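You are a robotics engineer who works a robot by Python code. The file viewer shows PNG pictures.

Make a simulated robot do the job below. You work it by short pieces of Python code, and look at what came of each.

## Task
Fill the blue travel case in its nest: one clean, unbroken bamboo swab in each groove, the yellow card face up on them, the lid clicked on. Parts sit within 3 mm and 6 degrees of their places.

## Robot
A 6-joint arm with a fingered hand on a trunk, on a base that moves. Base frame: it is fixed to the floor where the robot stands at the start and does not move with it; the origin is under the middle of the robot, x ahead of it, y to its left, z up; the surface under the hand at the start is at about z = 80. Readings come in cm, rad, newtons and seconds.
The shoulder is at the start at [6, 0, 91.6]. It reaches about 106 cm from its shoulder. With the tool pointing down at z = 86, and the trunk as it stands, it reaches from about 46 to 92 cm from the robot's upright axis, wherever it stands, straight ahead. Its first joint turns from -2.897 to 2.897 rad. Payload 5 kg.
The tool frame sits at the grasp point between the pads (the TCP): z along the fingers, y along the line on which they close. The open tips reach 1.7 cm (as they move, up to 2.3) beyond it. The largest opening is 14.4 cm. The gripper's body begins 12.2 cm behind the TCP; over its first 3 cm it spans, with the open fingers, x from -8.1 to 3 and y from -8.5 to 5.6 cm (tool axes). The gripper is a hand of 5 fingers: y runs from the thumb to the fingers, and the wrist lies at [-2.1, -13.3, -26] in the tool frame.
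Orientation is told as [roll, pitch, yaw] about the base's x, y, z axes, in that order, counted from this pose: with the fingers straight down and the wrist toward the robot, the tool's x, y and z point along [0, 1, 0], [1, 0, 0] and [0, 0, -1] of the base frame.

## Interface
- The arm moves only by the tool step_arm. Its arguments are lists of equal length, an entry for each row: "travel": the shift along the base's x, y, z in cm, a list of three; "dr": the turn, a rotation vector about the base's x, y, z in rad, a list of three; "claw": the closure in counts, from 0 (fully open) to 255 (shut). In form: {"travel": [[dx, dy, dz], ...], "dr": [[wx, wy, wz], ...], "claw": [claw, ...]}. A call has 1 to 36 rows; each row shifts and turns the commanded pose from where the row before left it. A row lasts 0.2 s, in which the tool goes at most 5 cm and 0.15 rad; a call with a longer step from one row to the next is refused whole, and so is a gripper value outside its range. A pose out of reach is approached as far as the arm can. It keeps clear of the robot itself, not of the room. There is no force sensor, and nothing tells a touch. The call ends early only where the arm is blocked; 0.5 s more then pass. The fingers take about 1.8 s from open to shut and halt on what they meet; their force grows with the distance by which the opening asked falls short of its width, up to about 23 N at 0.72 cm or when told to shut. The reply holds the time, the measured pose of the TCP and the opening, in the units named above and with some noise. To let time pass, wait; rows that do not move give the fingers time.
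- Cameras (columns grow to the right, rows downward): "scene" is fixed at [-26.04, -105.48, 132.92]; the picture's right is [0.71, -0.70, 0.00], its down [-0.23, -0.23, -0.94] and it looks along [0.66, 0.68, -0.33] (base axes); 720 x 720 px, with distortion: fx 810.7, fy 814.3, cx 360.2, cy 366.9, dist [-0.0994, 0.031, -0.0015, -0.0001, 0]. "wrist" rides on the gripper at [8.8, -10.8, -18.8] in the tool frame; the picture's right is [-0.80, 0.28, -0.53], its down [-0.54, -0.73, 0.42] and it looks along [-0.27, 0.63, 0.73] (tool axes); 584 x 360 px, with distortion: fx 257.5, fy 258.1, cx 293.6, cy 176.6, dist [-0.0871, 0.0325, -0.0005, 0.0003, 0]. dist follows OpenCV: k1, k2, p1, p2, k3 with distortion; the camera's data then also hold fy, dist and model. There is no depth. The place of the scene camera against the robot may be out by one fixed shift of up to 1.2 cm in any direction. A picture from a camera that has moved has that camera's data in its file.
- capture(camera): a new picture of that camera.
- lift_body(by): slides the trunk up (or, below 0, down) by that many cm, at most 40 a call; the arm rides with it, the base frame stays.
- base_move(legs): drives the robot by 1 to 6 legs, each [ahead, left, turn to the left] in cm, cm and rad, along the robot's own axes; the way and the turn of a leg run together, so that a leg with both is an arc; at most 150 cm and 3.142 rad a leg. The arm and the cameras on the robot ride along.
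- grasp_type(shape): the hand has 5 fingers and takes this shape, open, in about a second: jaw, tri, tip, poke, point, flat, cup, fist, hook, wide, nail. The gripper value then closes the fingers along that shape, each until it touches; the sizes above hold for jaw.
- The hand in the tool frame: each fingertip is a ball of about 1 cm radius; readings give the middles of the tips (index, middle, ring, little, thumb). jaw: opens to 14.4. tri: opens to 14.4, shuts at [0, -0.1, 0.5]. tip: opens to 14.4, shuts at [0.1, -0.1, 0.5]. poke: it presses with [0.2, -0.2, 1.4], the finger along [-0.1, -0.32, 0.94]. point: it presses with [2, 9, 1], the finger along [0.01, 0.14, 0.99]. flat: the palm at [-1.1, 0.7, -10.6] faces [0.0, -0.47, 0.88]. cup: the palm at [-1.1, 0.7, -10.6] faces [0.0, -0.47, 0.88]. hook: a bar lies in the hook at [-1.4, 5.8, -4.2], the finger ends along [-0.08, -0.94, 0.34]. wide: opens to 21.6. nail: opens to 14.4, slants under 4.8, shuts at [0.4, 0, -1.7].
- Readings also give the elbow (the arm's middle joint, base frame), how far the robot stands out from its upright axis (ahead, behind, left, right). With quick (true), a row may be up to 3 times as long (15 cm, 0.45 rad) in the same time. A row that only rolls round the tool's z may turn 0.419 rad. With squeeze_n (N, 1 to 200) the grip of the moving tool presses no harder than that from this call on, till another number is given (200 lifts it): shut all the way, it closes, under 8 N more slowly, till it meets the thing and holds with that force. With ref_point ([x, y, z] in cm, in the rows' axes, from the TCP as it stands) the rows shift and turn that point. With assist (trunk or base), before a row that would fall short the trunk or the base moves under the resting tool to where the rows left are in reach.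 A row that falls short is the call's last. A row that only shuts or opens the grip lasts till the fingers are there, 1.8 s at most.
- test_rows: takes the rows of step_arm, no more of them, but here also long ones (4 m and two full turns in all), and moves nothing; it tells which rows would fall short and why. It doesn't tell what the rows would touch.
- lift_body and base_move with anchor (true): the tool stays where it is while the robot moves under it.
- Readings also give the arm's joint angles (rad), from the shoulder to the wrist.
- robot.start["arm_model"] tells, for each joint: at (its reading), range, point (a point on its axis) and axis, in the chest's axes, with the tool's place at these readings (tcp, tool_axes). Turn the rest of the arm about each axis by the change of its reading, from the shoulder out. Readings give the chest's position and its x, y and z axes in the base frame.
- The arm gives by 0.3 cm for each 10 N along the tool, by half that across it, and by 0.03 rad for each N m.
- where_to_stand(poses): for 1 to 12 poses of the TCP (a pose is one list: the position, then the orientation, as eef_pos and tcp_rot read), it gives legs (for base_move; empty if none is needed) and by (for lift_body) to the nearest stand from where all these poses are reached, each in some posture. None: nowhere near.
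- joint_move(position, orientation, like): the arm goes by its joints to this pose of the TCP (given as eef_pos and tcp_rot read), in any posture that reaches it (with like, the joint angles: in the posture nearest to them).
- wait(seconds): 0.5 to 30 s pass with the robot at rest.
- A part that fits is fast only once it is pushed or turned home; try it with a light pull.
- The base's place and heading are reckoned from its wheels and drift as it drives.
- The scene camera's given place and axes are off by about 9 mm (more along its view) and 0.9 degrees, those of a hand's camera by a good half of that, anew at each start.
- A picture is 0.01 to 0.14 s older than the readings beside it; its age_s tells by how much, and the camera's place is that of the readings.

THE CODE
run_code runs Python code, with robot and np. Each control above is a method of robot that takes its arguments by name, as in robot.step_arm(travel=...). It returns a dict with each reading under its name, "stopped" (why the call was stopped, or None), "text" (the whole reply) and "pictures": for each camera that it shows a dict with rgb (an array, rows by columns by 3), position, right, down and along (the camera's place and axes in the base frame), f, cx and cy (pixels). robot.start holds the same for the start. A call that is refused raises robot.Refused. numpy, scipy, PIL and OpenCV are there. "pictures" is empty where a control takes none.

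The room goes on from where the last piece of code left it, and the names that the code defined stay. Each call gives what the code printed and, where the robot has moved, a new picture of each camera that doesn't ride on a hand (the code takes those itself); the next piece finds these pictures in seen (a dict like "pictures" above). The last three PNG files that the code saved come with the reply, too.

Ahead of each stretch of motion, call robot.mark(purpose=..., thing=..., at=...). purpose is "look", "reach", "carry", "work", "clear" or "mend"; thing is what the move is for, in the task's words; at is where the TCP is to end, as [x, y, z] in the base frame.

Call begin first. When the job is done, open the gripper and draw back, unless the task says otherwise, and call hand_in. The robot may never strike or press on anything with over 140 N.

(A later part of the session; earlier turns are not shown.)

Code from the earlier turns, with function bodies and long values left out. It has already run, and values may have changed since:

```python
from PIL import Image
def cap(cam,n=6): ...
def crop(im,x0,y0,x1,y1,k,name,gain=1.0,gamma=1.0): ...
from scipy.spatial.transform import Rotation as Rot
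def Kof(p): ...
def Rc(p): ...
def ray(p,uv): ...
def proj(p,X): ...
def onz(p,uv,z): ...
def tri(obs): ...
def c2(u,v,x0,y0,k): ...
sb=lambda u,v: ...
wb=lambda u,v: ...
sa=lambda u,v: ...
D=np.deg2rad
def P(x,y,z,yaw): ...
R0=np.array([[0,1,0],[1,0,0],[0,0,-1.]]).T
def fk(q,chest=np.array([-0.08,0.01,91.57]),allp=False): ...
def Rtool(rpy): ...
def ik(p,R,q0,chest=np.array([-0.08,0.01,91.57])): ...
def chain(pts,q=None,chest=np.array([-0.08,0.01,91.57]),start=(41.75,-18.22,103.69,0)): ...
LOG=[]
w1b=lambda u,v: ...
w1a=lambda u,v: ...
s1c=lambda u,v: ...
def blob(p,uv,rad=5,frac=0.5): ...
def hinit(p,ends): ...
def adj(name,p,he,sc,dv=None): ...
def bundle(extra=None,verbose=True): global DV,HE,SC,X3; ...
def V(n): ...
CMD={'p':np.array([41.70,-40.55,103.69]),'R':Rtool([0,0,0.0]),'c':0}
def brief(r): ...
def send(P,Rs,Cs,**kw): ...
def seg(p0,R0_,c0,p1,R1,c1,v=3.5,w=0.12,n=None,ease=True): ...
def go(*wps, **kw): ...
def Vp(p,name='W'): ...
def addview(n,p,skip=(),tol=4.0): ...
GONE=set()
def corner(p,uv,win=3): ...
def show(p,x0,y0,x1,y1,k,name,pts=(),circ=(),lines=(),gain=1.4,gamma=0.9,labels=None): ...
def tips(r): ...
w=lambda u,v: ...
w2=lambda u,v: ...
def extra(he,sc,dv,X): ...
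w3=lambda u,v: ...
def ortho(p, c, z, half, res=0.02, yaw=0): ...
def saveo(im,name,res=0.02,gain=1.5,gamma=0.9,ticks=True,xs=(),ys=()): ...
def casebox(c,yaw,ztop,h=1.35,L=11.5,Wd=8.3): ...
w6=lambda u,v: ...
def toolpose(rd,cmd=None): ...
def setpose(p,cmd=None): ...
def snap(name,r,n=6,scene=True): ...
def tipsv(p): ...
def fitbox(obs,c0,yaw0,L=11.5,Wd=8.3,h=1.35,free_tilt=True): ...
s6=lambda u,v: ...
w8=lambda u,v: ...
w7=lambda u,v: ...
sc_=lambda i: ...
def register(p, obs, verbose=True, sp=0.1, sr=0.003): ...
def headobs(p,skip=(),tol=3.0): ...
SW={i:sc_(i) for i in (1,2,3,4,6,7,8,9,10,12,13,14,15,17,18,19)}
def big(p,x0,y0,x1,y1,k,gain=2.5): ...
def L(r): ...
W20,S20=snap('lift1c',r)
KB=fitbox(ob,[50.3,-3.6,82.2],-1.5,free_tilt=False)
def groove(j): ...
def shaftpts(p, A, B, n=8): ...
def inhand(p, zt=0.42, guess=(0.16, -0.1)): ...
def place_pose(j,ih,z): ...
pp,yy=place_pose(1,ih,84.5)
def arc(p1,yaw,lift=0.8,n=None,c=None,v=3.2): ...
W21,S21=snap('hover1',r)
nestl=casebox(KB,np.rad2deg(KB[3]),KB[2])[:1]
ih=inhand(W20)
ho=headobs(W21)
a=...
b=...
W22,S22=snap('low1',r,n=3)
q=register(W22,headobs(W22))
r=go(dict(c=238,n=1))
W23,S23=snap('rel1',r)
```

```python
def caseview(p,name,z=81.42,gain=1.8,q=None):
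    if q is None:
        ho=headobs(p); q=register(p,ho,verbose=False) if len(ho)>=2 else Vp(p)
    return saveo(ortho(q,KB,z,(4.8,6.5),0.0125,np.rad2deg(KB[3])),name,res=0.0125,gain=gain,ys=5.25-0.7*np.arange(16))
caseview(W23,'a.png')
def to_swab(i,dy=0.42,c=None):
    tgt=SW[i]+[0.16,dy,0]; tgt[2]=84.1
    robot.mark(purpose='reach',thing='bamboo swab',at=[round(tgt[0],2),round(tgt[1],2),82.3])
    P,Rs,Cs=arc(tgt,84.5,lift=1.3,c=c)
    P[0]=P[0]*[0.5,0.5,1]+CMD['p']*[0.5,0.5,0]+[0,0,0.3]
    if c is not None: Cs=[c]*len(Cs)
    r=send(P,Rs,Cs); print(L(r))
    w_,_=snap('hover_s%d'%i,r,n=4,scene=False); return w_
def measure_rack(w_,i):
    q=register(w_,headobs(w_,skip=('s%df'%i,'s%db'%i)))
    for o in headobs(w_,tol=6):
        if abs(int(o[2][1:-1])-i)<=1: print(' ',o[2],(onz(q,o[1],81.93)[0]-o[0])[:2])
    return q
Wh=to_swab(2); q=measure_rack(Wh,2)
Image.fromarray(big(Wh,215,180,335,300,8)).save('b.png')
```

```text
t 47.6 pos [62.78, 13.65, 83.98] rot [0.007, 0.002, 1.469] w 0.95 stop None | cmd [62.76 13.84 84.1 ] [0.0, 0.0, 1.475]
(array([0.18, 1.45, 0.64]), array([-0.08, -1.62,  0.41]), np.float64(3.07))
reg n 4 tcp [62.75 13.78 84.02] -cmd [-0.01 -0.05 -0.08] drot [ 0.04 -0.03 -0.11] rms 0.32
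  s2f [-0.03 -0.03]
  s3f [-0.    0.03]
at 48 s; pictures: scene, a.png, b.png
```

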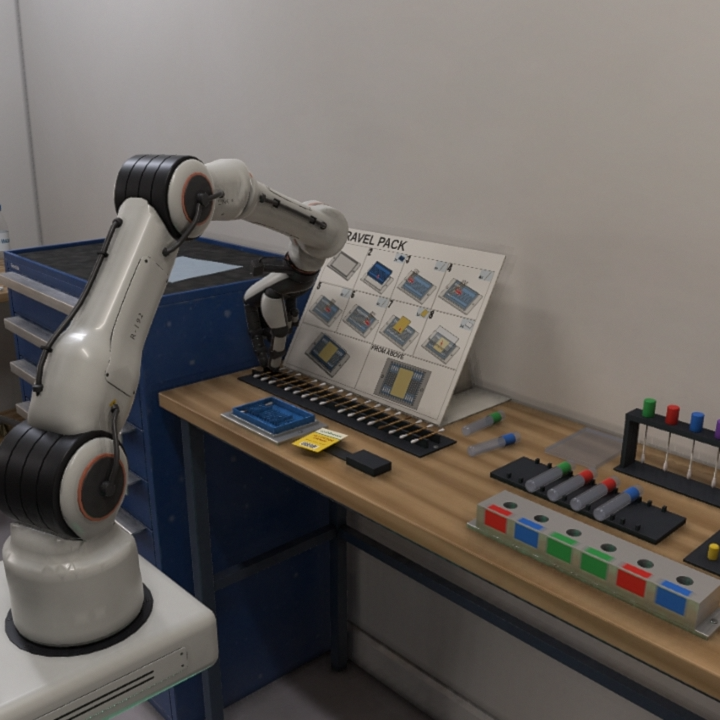

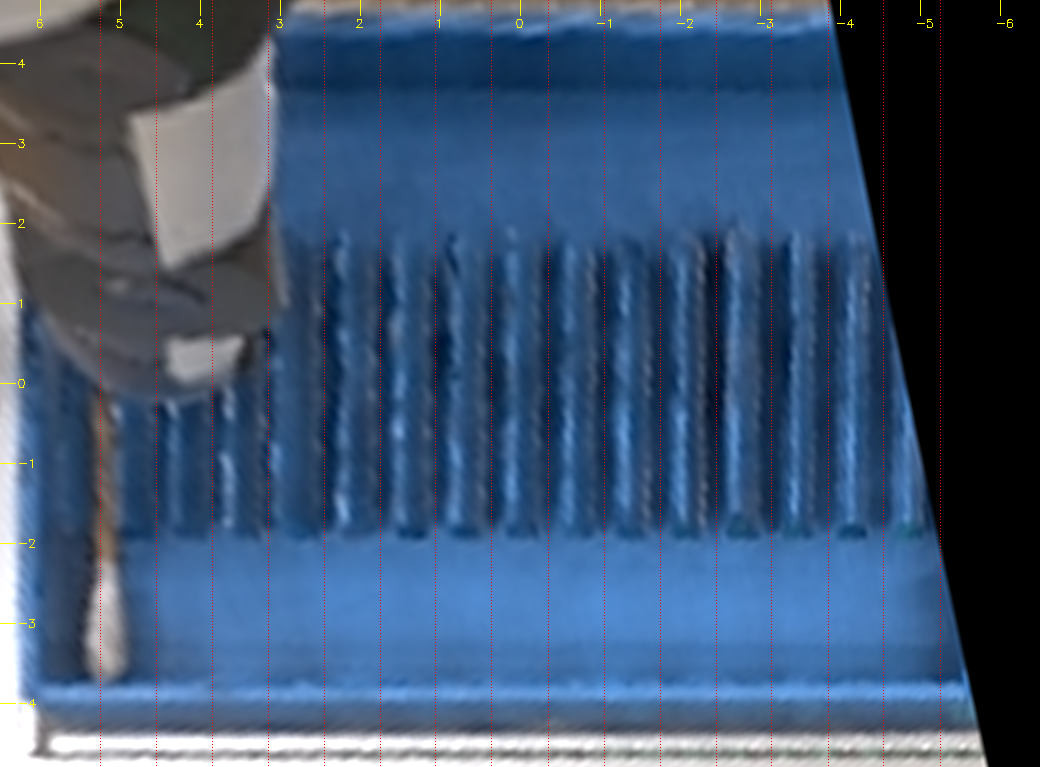

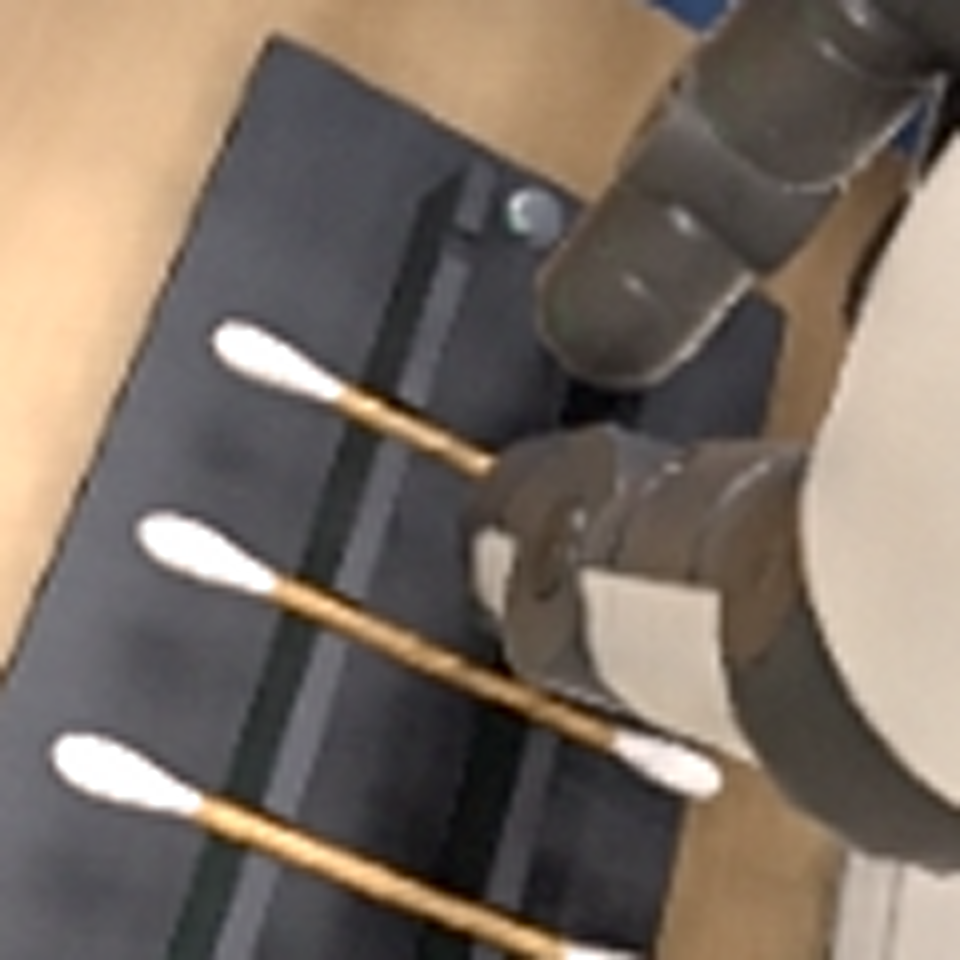

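```python
def pick(i,q,w_,dy=0.46,shift=-0.2,z=82.24,sq=4):
    off=q['tp']-w_['cmd'][0]; off[2]=0; off=np.clip(off,-0.12,0.12)*0.7
    tgt=SW[i]+[0.16,dy,0]-off; tgt[2]=z
    robot.mark(purpose='reach',thing='bamboo swab',at=tgt.round(2).tolist())
    r=go(dict(p=tgt+[0,0,1.1],n=1),dict(p=tgt,n=3),squeeze_n=sq); print(L(r))
    wa,_=snap('at_s%d'%i,r,n=2,scene=False)
    r=go(dict(p=tgt+[0,shift,0.03],c=255,n=1),dict(n=3)); print(L(r))
    wb_,_=snap('pinch_s%d'%i,r,n=2,scene=False)
    l=L(r)[2]
    robot.mark(purpose='carry',thing='bamboo swab',at=(CMD['p']+[0,0,2]).round(2).tolist())
    r=go(dict(p=CMD['p']+[0,0,2.0],n=3,ease=False)); print(L(r))
    wc,sc2=snap('lift_s%d'%i,r,n=4)
    Image.fromarray(np.hstack([big(p,235,190,335,290,5) for p in(wa,wb_,wc)])).save('a.png')
    ih=inhand(wc);print(ih)
    return ih,wc,sc2
SW[2]=sc_(2)+[0,-0.04,0]
ih,wc,sc2=pick(2,q,Wh)
crop(sc2['f32'],230,335,310,395,12,'b.png',2.2,0.9)
```

```text
t 48.9 pos [62.84, 13.98, 82.29] rot [0.001, -0.004, 1.466] w 0.95 stop None | cmd [62.76 13.94 82.24] [0.0, 0.0, 1.475]
(array([0.18, 1.45, 0.64]), array([-0.03, -1.66,  0.44]), np.float64(3.11))
t 50.3 pos [62.7, 13.66, 82.22] rot [0.001, -0.004, 1.466] w 0.02 stop None | cmd [62.76 13.74 82.27] [0.0, 0.0, 1.475]
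(array([0.15, 0.78, 0.47]), array([-0.01, -1.19,  0.45]), np.float64(1.97))
t 51.4 pos [62.64, 13.68, 84.3] rot [0.001, -0.004, 1.466] w 0.02 stop None | cmd [62.76 13.74 84.27] [0.0, 0.0, 1.475]
(array([0.12, 0.91, 0.52]), array([ 0.  , -1.1 ,  0.48]), np.float64(2.01))
{'c': array([0.03, 0.05, 0.42]), 'ax': array([ 1.  , -0.07,  0.  ]), 'head': array([ 3.07, -0.16,  0.42]), 'uv': array([259.4 , 214.99]), 'ang': np.float64(-3.7893228683426408), 'n': 8}
at 51 s; pictures: scene, a.png, b.png
```

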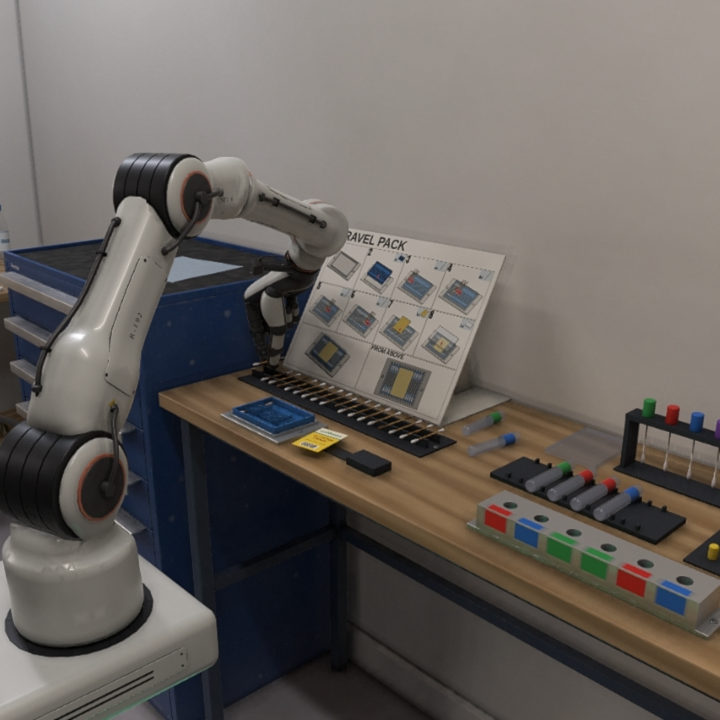

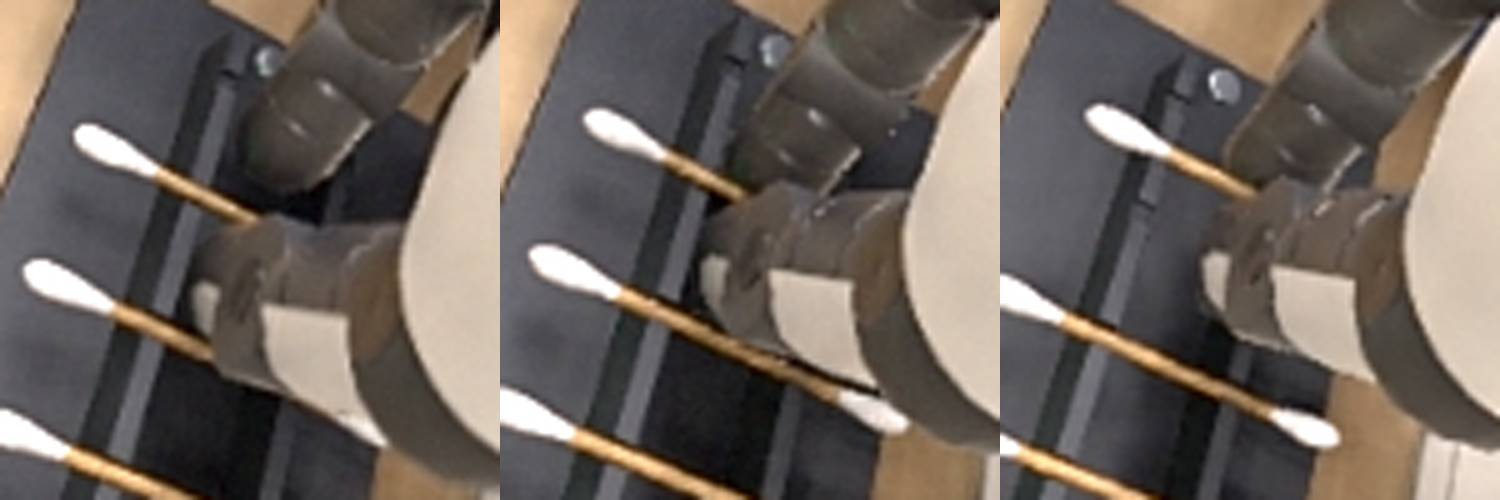

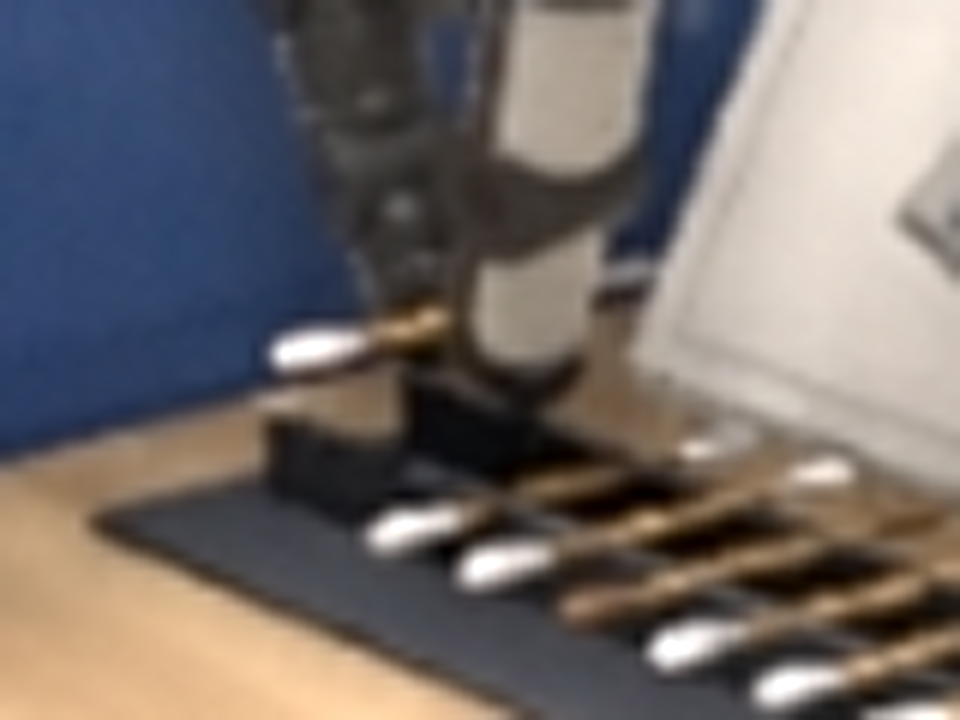

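```python
def zt_of(i):
    p=[w_ for n,w_,s in LOG if n=='pinch_s%d'%i][-1]
    ho=headobs(p,skip=('s%df'%i,'s%db'%i))
    q=register(p,ho,verbose=False,sp=0.06) if len(ho)>=2 else p
    return float(np.clip(q['tp'][2]-81.93,0.25,0.45))
def carry(i,j,wc):
    GONE.add(i); zt=zt_of(i); ih=inhand(wc,zt); print('zt',round(zt,2),'c',ih['c'],'ang',round(ih['ang'],1))
    zr=83.88 if j in(2,3,14,15) else 83.78
    pp,yy=place_pose(j,ih,zr+0.8)
    robot.mark(purpose='carry',thing='bamboo swab',at=[round(pp[0],2),round(pp[1],2),zr])
    r=send(*arc(pp+[0.04,0.02,0],yy)); print(L(r))
    w_,s_=snap('hover_g%d'%j,r,n=4)
    ho=headobs(w_); q=register(w_,ho) if len(ho)>=2 else dict(Vp(w_))
    ih2=inhand(w_,zt)
    if ih2: print('now c',ih2['c'],'ang',round(ih2['ang'],1),ih2['n'])
    sw=q['tp']+q['tR']@ih['c']; print('swab-groove',(sw-groove(j))[:2])
    return dict(i=i,j=j,ih=ih,ih2=ih2,q=q,w=w_,s=s_,zr=zr,zt=zt,wc=wc)
def drop(st,ih=None,by=0.03,c=238):
    ih=ih or st['ih'];q=st['q'];j=st['j']
    sw=q['tp']+q['tR']@ih['c']; d=groove(j)+[0,by,0]-sw
    a=q['tR']@ih['ax']; dyaw=np.rad2deg(KB[3])-np.rad2deg(np.arctan(a[1]/a[0]))
    yaw=Rot.from_matrix(CMD['R']@R0.T).as_euler('xyz',degrees=True)[2]+(dyaw if abs(dyaw)>0.7 else 0)
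    tgt=CMD['p']+d*0.8; tgt[2]=st['zr']; print('corr',d[:2],round(dyaw,1))
    r=go(dict(p=tgt,yaw=yaw,n=2),dict(n=1))
    robot.mark(purpose='clear',thing='bamboo swab',at=tgt.round(2).tolist())
    r=go(dict(c=c,n=1));print(L(r))
    w_,s_=snap('rel_g%d'%j,r,n=4)
    caseview(w_,'c.png',z=81.28)
    return w_,s_
st=carry(2,2,wc)
Image.fromarray(np.hstack([big(st['wc'],240,200,300,240,10,1.5),big(st['w'],240,200,300,240,10,1.3)])).save('a.png')
```

```text
zt 0.37 c [0.04 0.02 0.37] ang -3.8
t 53.0 pos [50.47, 0.77, 84.65] rot [0.001, -0.003, 1.474] w 0.02 stop None | cmd [50.4   0.97 84.68] [0.0, 0.0, 1.482]
(array([0.19, 0.99, 0.61]), array([ 0.  , -1.1 ,  0.48]), np.float64(2.09))
reg n 5 tcp [50.4   0.96 84.73] -cmd [-0.   -0.01  0.05] drot [ 0.05 -0.12 -0.14] rms 0.3
now c [ 0.26 -0.07  0.37] ang 7.9 6
swab-groove [0.04 0.01]
at 53 s; pictures: scene, a.png
```

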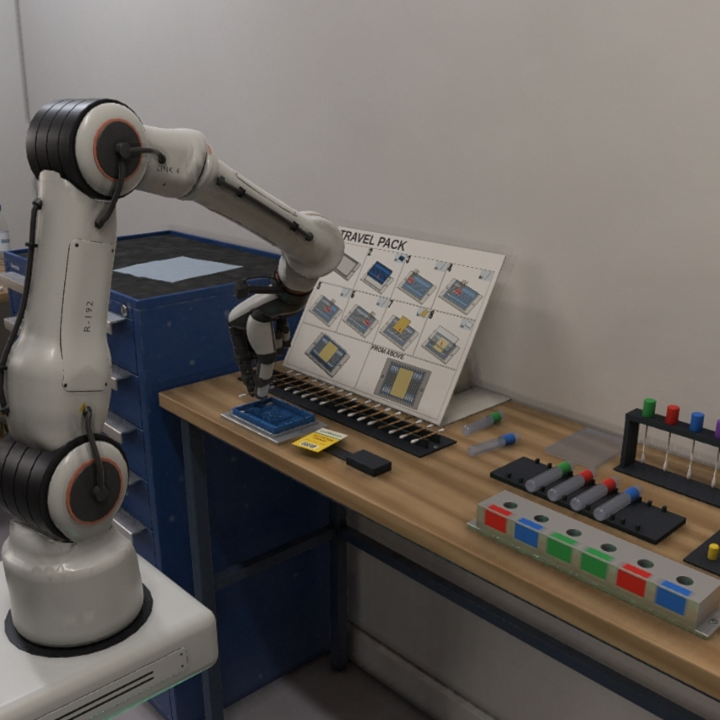

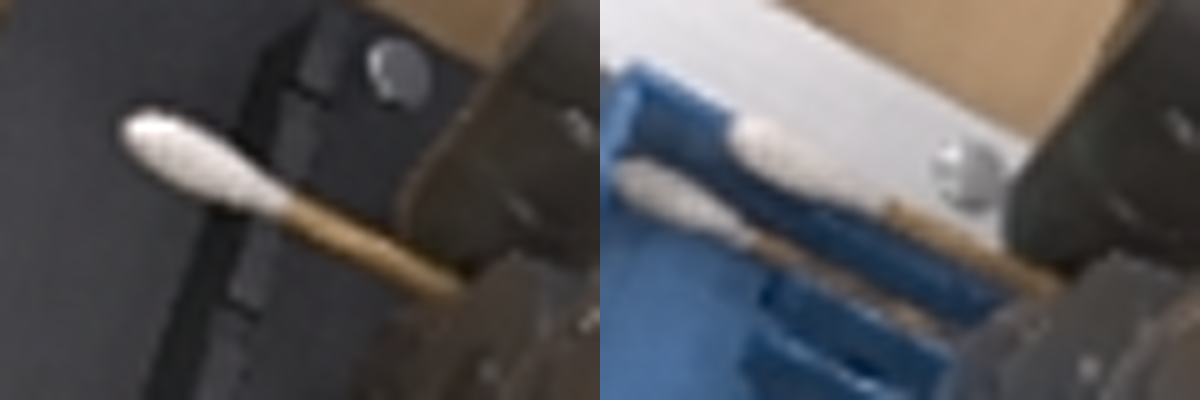

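```python
w_,s_=drop(st)
Wh=to_swab(3); q=measure_rack(Wh,3)
Image.fromarray(big(Wh,215,180,335,300,5)).save('b.png')
```

```text
corr [-0.04  0.02] 0.4
t 53.8 pos [50.33, 1.0, 83.95] rot [0.004, 0.004, 1.478] w 0.02 stop None | cmd [50.38  0.99 83.88] [0.0, 0.0, 1.482]
t 55.3 pos [50.34, 1.0, 83.96] rot [0.004, 0.004, 1.478] w 0.92 stop None | cmd [50.38  0.99 83.88] [0.0, 0.0, 1.482]
(array([0.09, 1.59, 0.56]), array([ 0.05, -1.57,  0.4 ]), np.float64(3.16))
t 57.0 pos [62.7, 11.37, 84.26] rot [0.012, 0.007, 1.479] w 0.93 stop None | cmd [62.7  11.51 84.1 ] [0.0, 0.0, 1.475]
(array([0.09, 1.59, 0.56]), array([ 0.05, -1.57,  0.4 ]), np.float64(3.16))
reg n 4 tcp [62.6  11.42 84.15] -cmd [-0.1  -0.09  0.05] drot [-0.01 -0.02 -0.02] rms 0.25
  s3f [-0.02 -0.01]
  s4f [-0.    0.02]
at 57 s; pictures: scene, c.png, b.png
```

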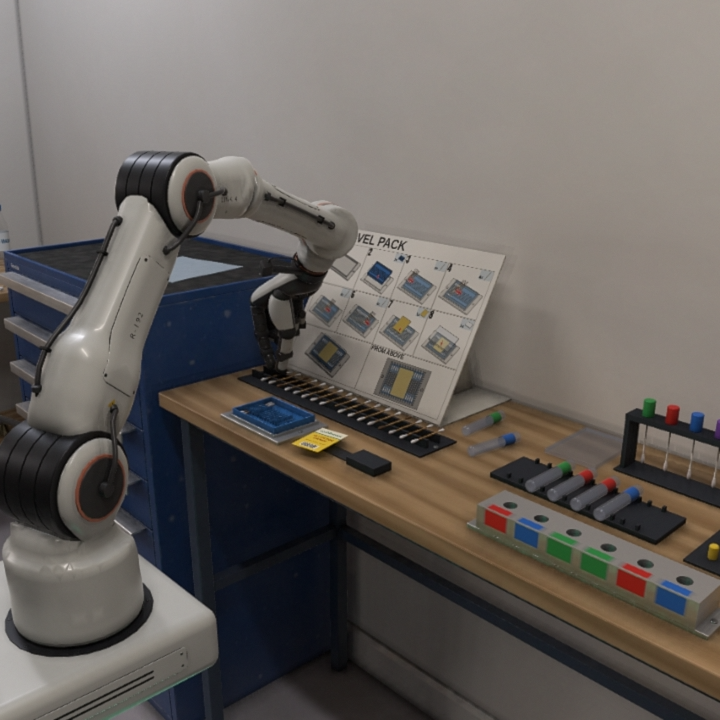

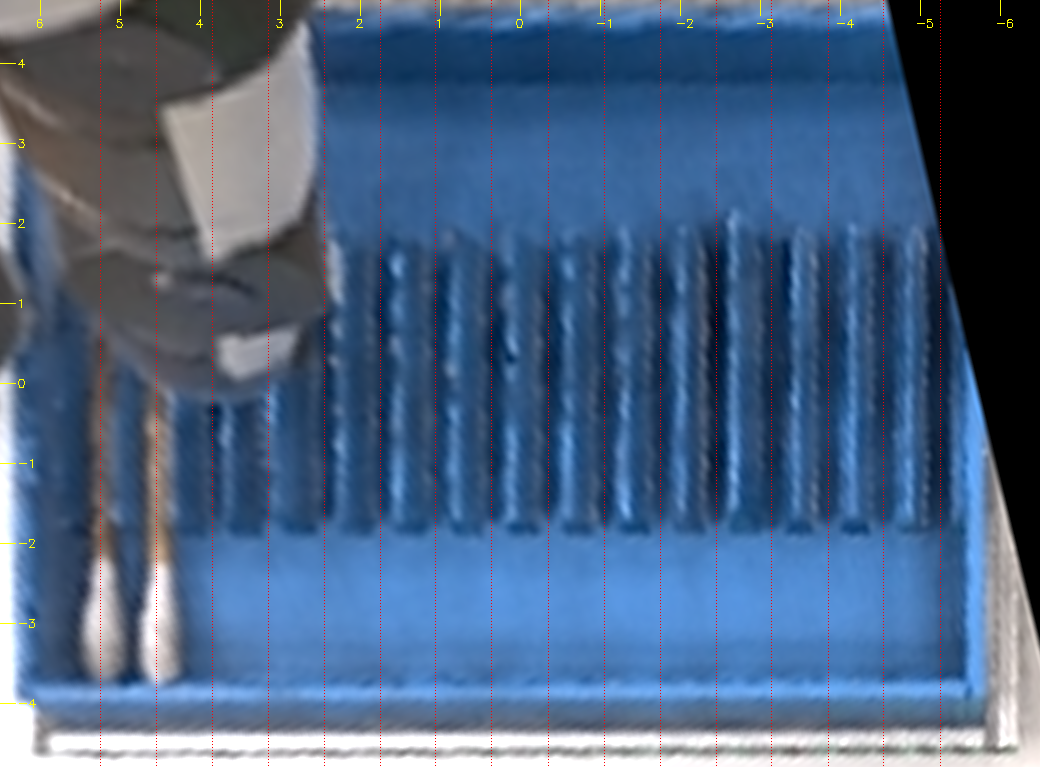

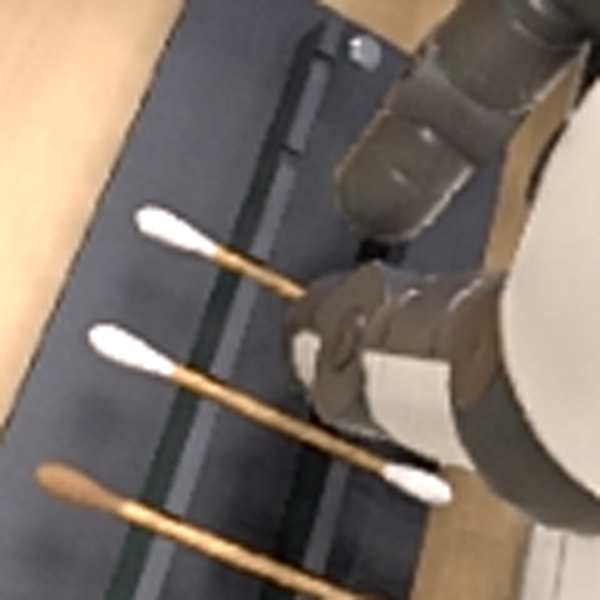

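```python
def held(ih): return ih is not None and abs(ih['c'][0]-0.1)<0.3 and abs(ih['c'][1]+0.05)<0.3 and abs(ih['ang']+4.5)<4
def fetch(i,j,q,Wh,**kw):
    ih,wc,sc2=pick(i,q,Wh,**kw)
    if not held(ih): print('NOT HELD AS EXPECTED'); return None
    st=carry(i,j,wc)
    Image.fromarray(np.hstack([big(st['wc'],240,200,300,240,10,1.5),big(st['w'],240,200,300,240,10,1.3)])).save('b.png')
    return st
st=fetch(3,3,q,Wh)
```

```text
t 58.2 pos [62.73, 11.62, 82.34] rot [0.005, 0.003, 1.477] w 0.93 stop None | cmd [62.77 11.61 82.24] [0.0, 0.0, 1.475]
(array([0.09, 1.59, 0.56]), array([ 0.05, -1.57,  0.4 ]), np.float64(3.16))
t 59.4 pos [62.68, 11.2, 82.44] rot [0.005, 0.003, 1.477] w 0.0 stop None | cmd [62.77 11.41 82.27] [0.0, 0.0, 1.475]
(array([0.16, 0.79, 0.52]), array([-0.04, -1.18,  0.51]), np.float64(1.97))
t 60.3 pos [62.81, 11.33, 84.31] rot [0.003, 0.001, 1.477] w 0.0 stop None | cmd [62.77 11.41 84.27] [0.0, 0.0, 1.475]
(array([0.08, 0.95, 0.59]), array([ 0.02, -1.05,  0.42]), np.float64(2.0))
{'c': array([ 0.16, -0.09,  0.42]), 'ax': array([ 1.  , -0.09,  0.  ]), 'head': array([ 3.2 , -0.37,  0.42]), 'uv': array([257.29, 216.31]), 'ang': np.float64(-5.259789127910481), 'n': 8}
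zt 0.45 c [ 0.15 -0.08  0.45] ang -5.3
t 62.0 pos [50.51, 0.3, 84.74] rot [-0.006, -0.002, 1.454] w 0.0 stop None | cmd [50.51  0.35 84.68] [0.0, 0.0, 1.456]
(array([0.08, 0.95, 0.59]), array([ 0.01, -1.01,  0.44]), np.float64(1.96))
reg n 5 tcp [50.51  0.3  84.81] -cmd [ 0.01 -0.05  0.13] drot [ 0.01 -0.18 -0.09] rms 0.24
now c [ 0.2  -0.11  0.45] ang -4.4 8
swab-groove [ 0.05 -0.03]
at 62 s; pictures: scene, a.png, b.png
```

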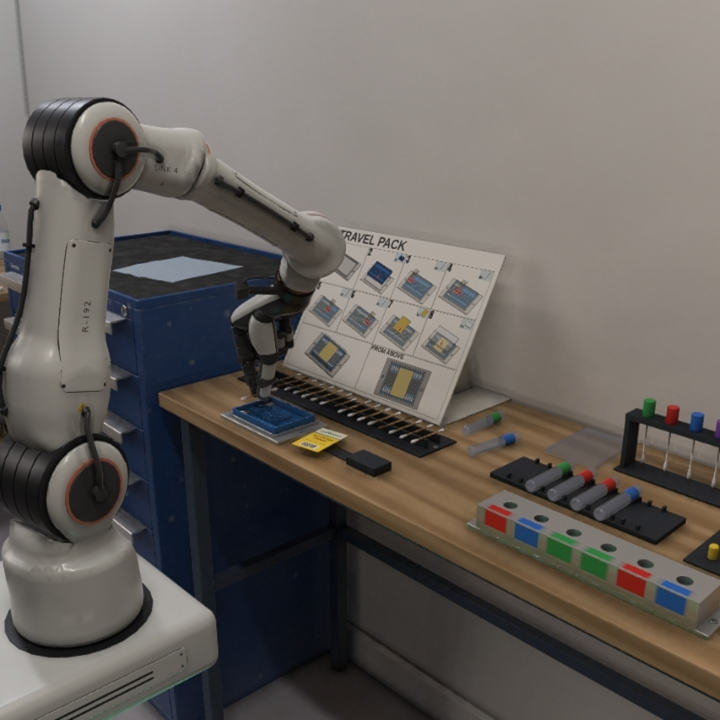

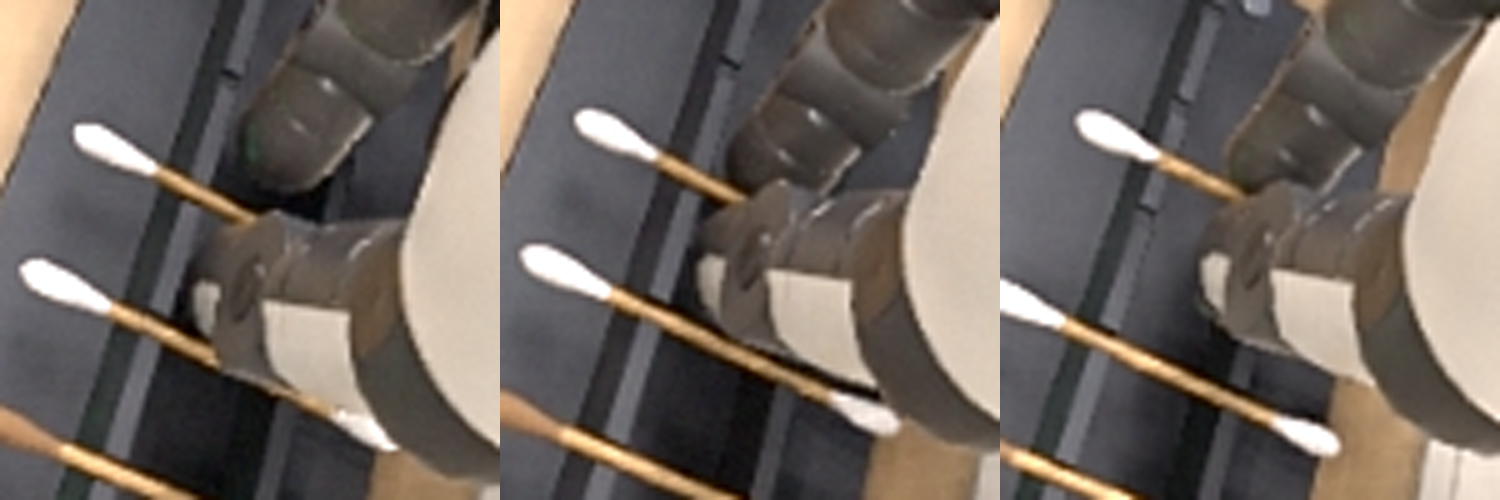

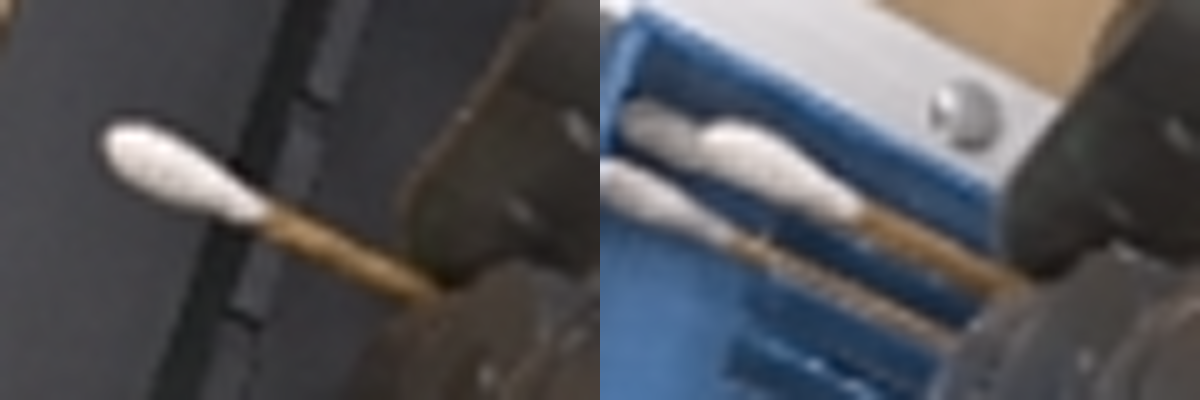

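```python
w_,s_=drop(st)
Wh=to_swab(4); q=measure_rack(Wh,4)
Image.fromarray(big(Wh,215,180,335,300,5)).save('b.png')
```

```text
corr [-0.05  0.06] 0.1
t 63.1 pos [50.45, 0.25, 84.14] rot [-0.002, 0.002, 1.456] w 0.0 stop None | cmd [50.46  0.4  83.88] [0.0, 0.0, 1.456]
t 64.6 pos [50.45, 0.25, 84.13] rot [-0.002, 0.002, 1.456] w 0.9 stop None | cmd [50.46  0.4  83.88] [0.0, 0.0, 1.456]
(array([0.06, 1.47, 0.55]), array([-0.13, -1.54,  0.3 ]), np.float64(3.01))
t 66.1 pos [62.51, 8.98, 84.18] rot [0.008, 0.005, 1.469] w 0.91 stop None | cmd [62.68  9.1  84.1 ] [0.0, 0.0, 1.475]
(array([0.06, 1.47, 0.55]), array([-0.13, -1.54,  0.3 ]), np.float64(3.01))
reg n 4 tcp [62.6   9.08 84.22] -cmd [-0.08 -0.02  0.12] drot [-0.01 -0.01 -0.03] rms 0.3
  s4f [-0.09 -0.01]
at 66 s; pictures: scene, c.png, b.png
```

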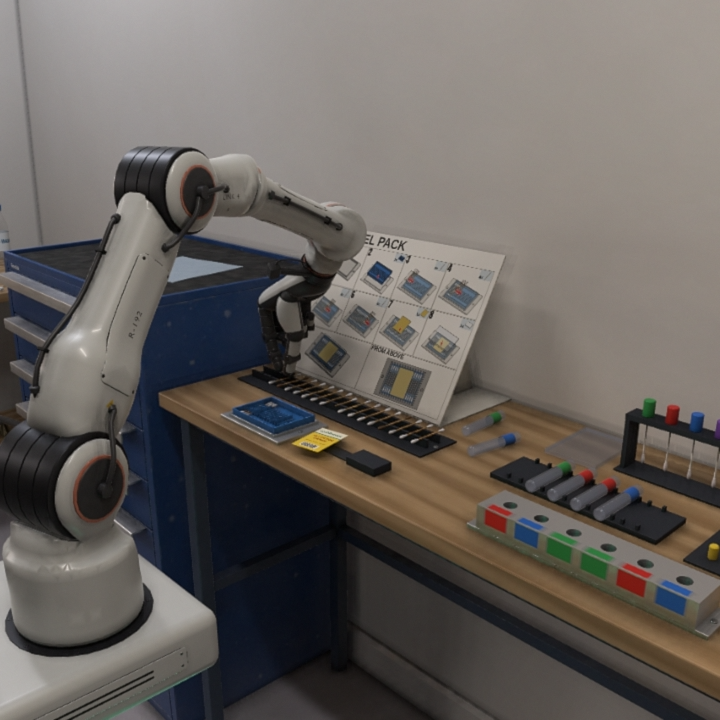

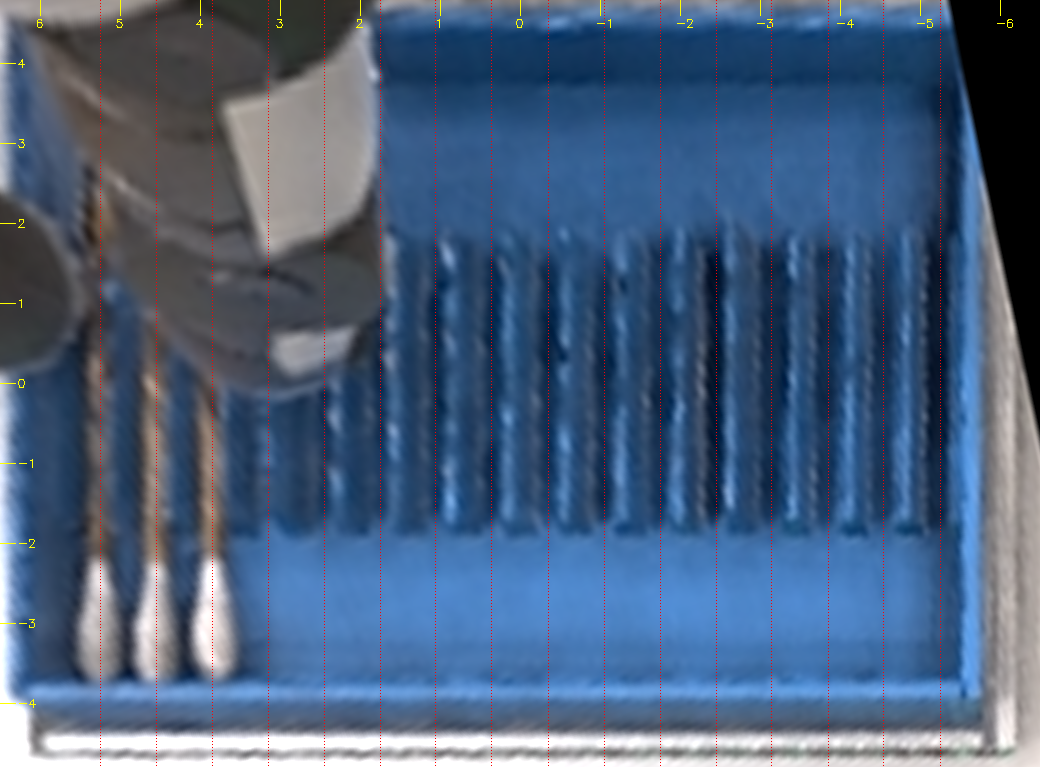

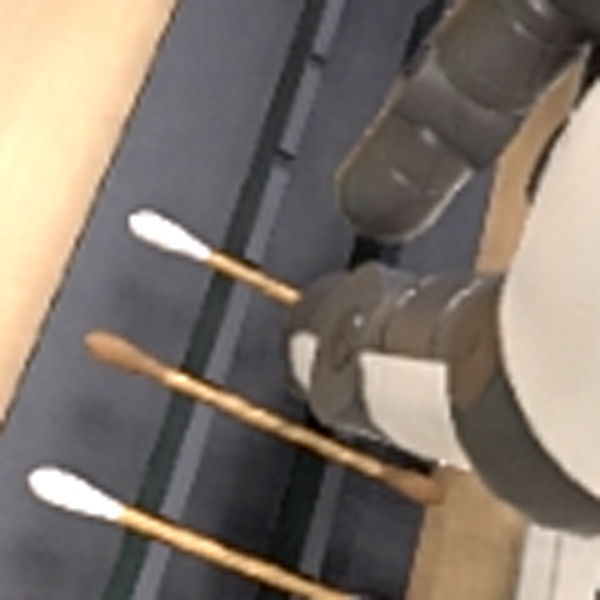

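```python
SW[4]=sc_(4)+[-0.04,0,0]
st=fetch(4,4,q,Wh,z=82.2,dy=0.44)
```

```text
t 67.2 pos [62.68, 9.05, 82.35] rot [0.0, -0.001, 1.467] w 0.91 stop None | cmd [62.69  9.14 82.2 ] [0.0, 0.0, 1.475]
(array([0.06, 1.47, 0.55]), array([-0.13, -1.54,  0.3 ]), np.float64(3.01))
t 68.6 pos [62.49, 8.94, 82.36] rot [0.0, -0.001, 1.467] w 0.08 stop None | cmd [62.69  8.94 82.23] [0.0, 0.0, 1.475]
(array([0.26, 0.83, 0.53]), array([-0.03, -1.19,  0.44]), np.float64(2.02))
t 69.7 pos [62.69, 8.86, 84.35] rot [0.001, -0.001, 1.474] w 0.06 stop None | cmd [62.69  8.94 84.23] [0.0, 0.0, 1.475]
(array([0.2 , 0.91, 0.51]), array([ 0.04, -1.04,  0.36]), np.float64(1.95))
{'c': array([0.07, 0.04, 0.42]), 'ax': array([ 0.99, -0.1 ,  0.  ]), 'head': array([ 3.1 , -0.27,  0.42]), 'uv': array([258.65, 215.87]), 'ang': np.float64(-5.827321117720557), 'n': 8}
zt 0.38 c [0.08 0.02 0.38] ang -5.8
t 71.1 pos [50.49, -0.6, 84.6] rot [-0.001, -0.007, 1.443] w 0.06 stop None | cmd [50.41 -0.43 84.58] [0.0, 0.0, 1.446]
(array([0.2 , 0.91, 0.51]), array([ 0.04, -1.04,  0.36]), np.float64(1.95))
reg n 5 tcp [50.45 -0.47 84.76] -cmd [ 0.04 -0.04  0.18] drot [ 0.02 -0.2  -0.09] rms 0.28
now c [ 0.26 -0.18  0.38] ang -3.2 8
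swab-groove [ 0.08 -0.01]
at 71 s; pictures: scene, a.png, b.png
```

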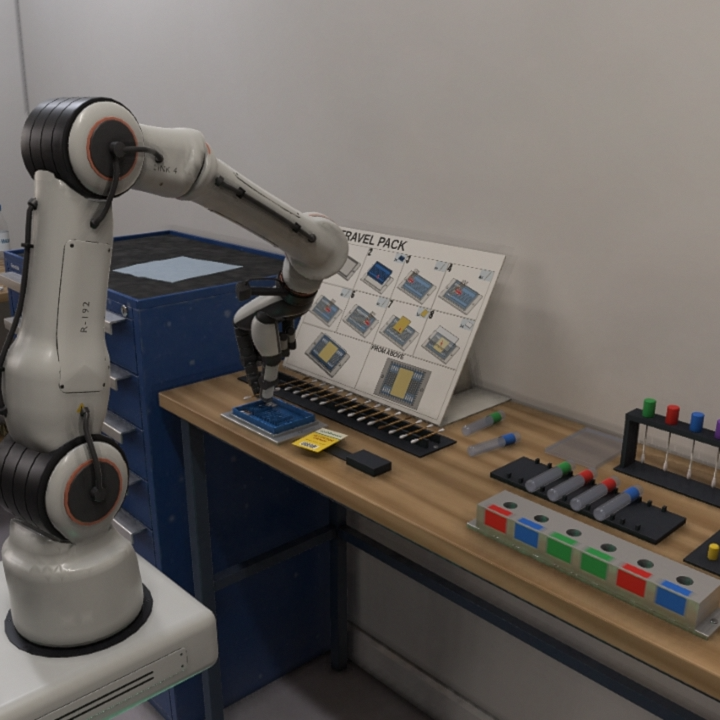

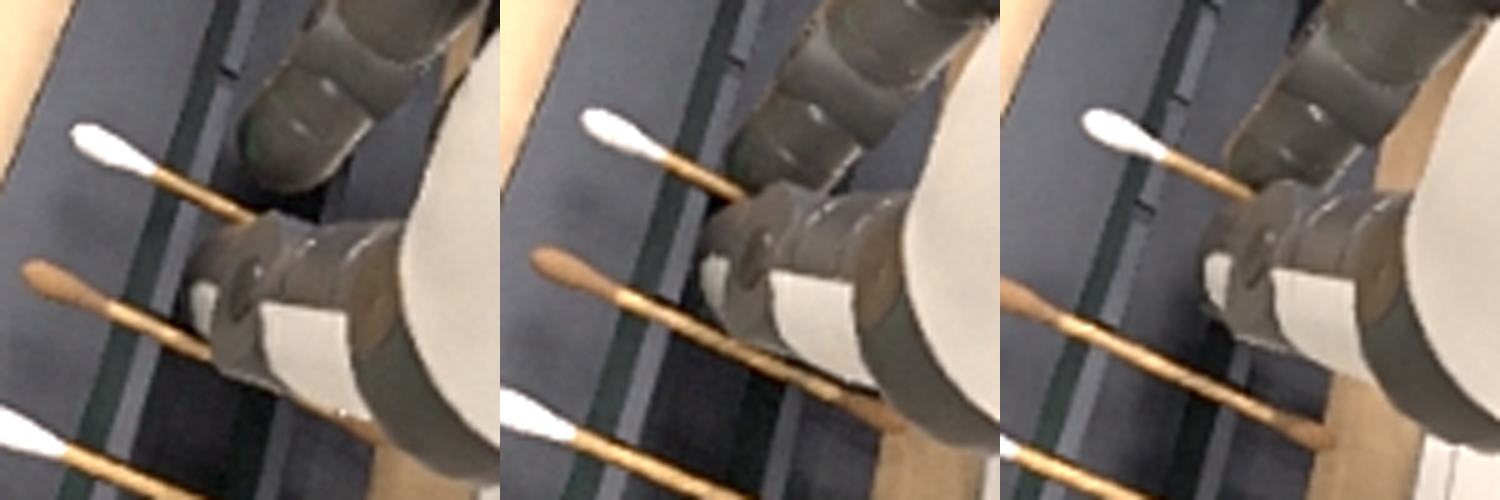

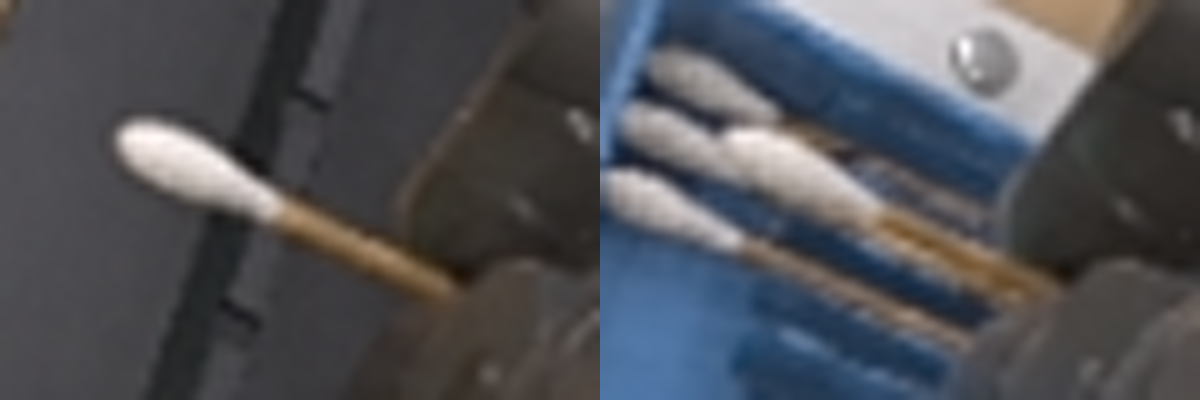

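```python
def shifted(st,du,dv):
    # swab moved by (du,dv) px in the wrist picture since the lift
    ih=dict(st['ih']);p=st['w'];q=Vp(p);tR,tp=p['tR'],p['tp']
    def onplane(uv):
        d=ray(q,uv)@tR;o=(q['position']-tp)@tR;return (o+d*((st['zt']-o[2])/d[:,2])[:,None])[0]
    d=onplane(ih['uv']+[du,dv])-onplane(ih['uv']);print('shift',d[:2]);ih['c']=ih['c']+d;return ih
w_,s_=drop(st,shifted(st,0.2,0.8),c=244)
Wh=to_swab(6,dy=0.12); q=measure_rack(Wh,6)
Image.fromarray(big(Wh,215,160,335,300,7)).save('b.png')
```

```text
shift [-0.05 -0.06]
corr [-0.12  0.11] 0.2
t 71.8 pos [50.15, -0.39, 83.95] rot [0.005, 0.0, 1.445] w 0.07 stop None | cmd [50.31 -0.35 83.78] [0.0, 0.0, 1.446]
t 72.9 pos [50.17, -0.38, 83.99] rot [0.005, 0.0, 1.445] w 0.57 stop None | cmd [50.31 -0.35 83.78] [0.0, 0.0, 1.446]
(array([0.22, 1.18, 0.5 ]), array([-0.12, -1.34,  0.36]), np.float64(2.52))
t 74.4 pos [62.48, 3.92, 84.21] rot [0.002, 0.004, 1.475] w 0.57 stop None | cmd [62.54  4.   84.1 ] [0.0, 0.0, 1.475]
(array([0.12, 1.31, 0.69]), array([-0.05, -1.42,  0.39]), np.float64(2.73))
reg n 6 tcp [62.54  4.   84.14] -cmd [-0.   -0.    0.04] drot [ 0.05 -0.01 -0.05] rms 0.29
  s6f [0.02 0.01]
  s7f [-0.05  0.01]
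at 74 s; pictures: scene, c.png, b.png
```

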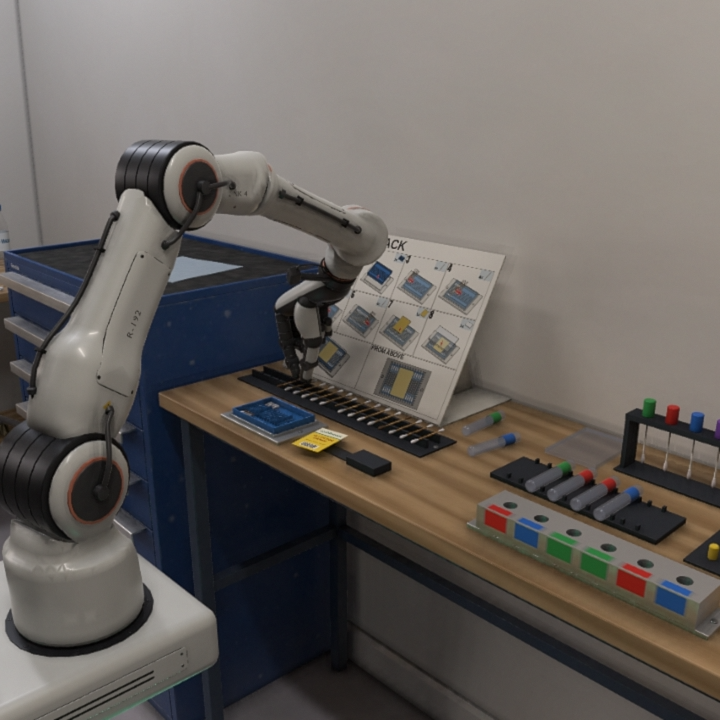

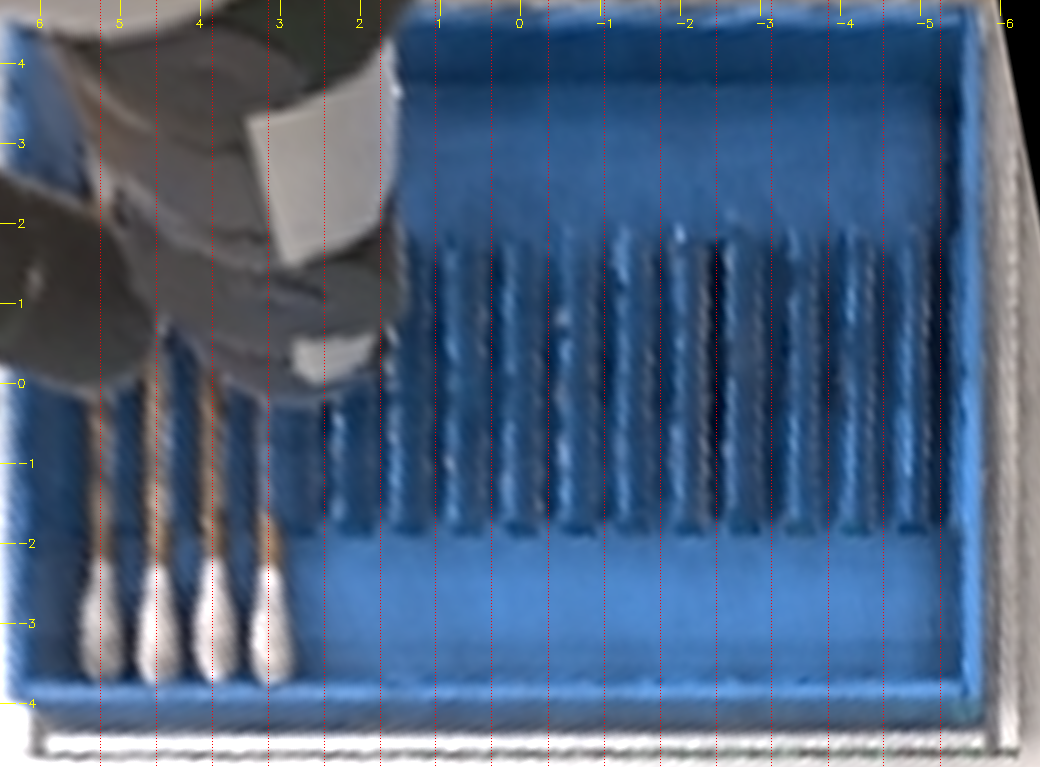

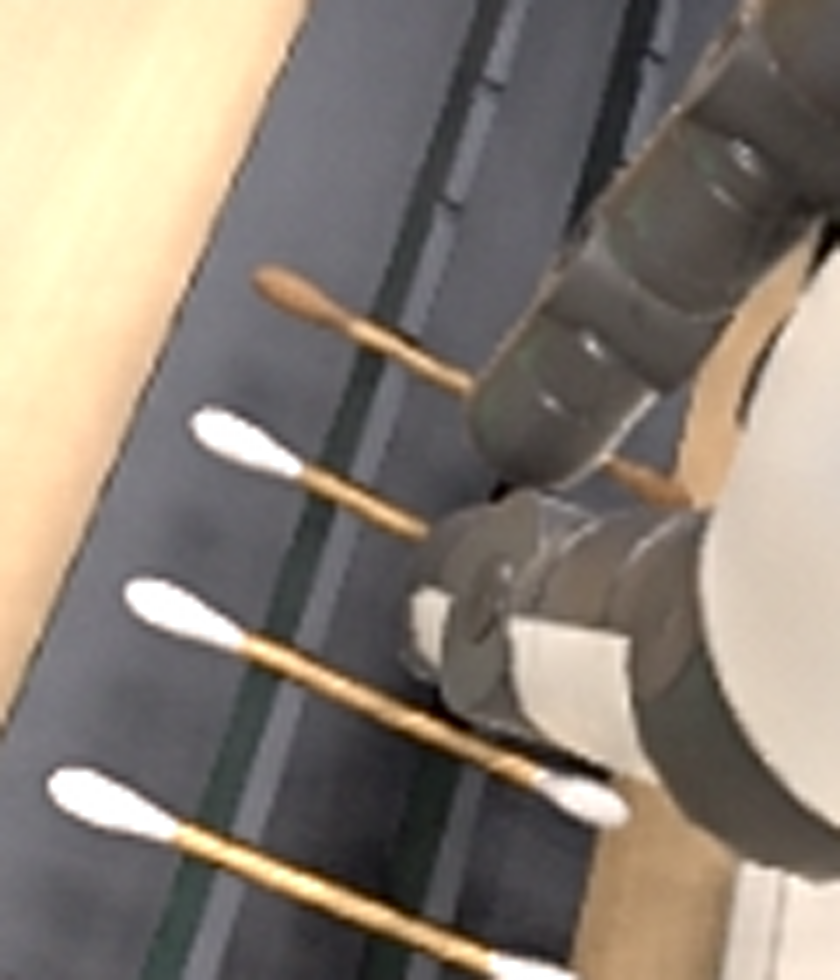

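```python
tgt=SW[6]+[0.17,0.10,0];tgt[2]=82.2
robot.mark(purpose='reach',thing='bamboo swab',at=tgt.round(2).tolist())
r=go(dict(p=tgt+[0,0,1.3],n=1),dict(p=tgt,n=5));print(L(r))
wa,sa_=snap('at_s6',r,n=4)
q=measure_rack(wa,6)
Image.fromarray(np.hstack([big(Wh,225,170,335,290,7),big(wa,225,170,335,290,7)])).save('a.png')
crop(sa_['f32'],255,345,345,410,12,'b.png',2.0,0.9)
```

```text
t 75.9 pos [62.53, 3.89, 82.3] rot [-0.002, 0.003, 1.475] w 0.66 stop None | cmd [62.55  3.98 82.2 ] [0.0, 0.0, 1.475]
(array([0.25, 1.18, 0.53]), array([-0.03, -1.3 ,  0.36]), np.float64(2.48))
reg n 6 tcp [62.56  3.98 82.39] -cmd [0.   0.   0.19] drot [ 0.02  0.02 -0.03] rms 0.38
  s6f [0.01 0.02]
  s7f [-0.03 -0.06]
at 76 s; pictures: scene, a.png, b.png
```

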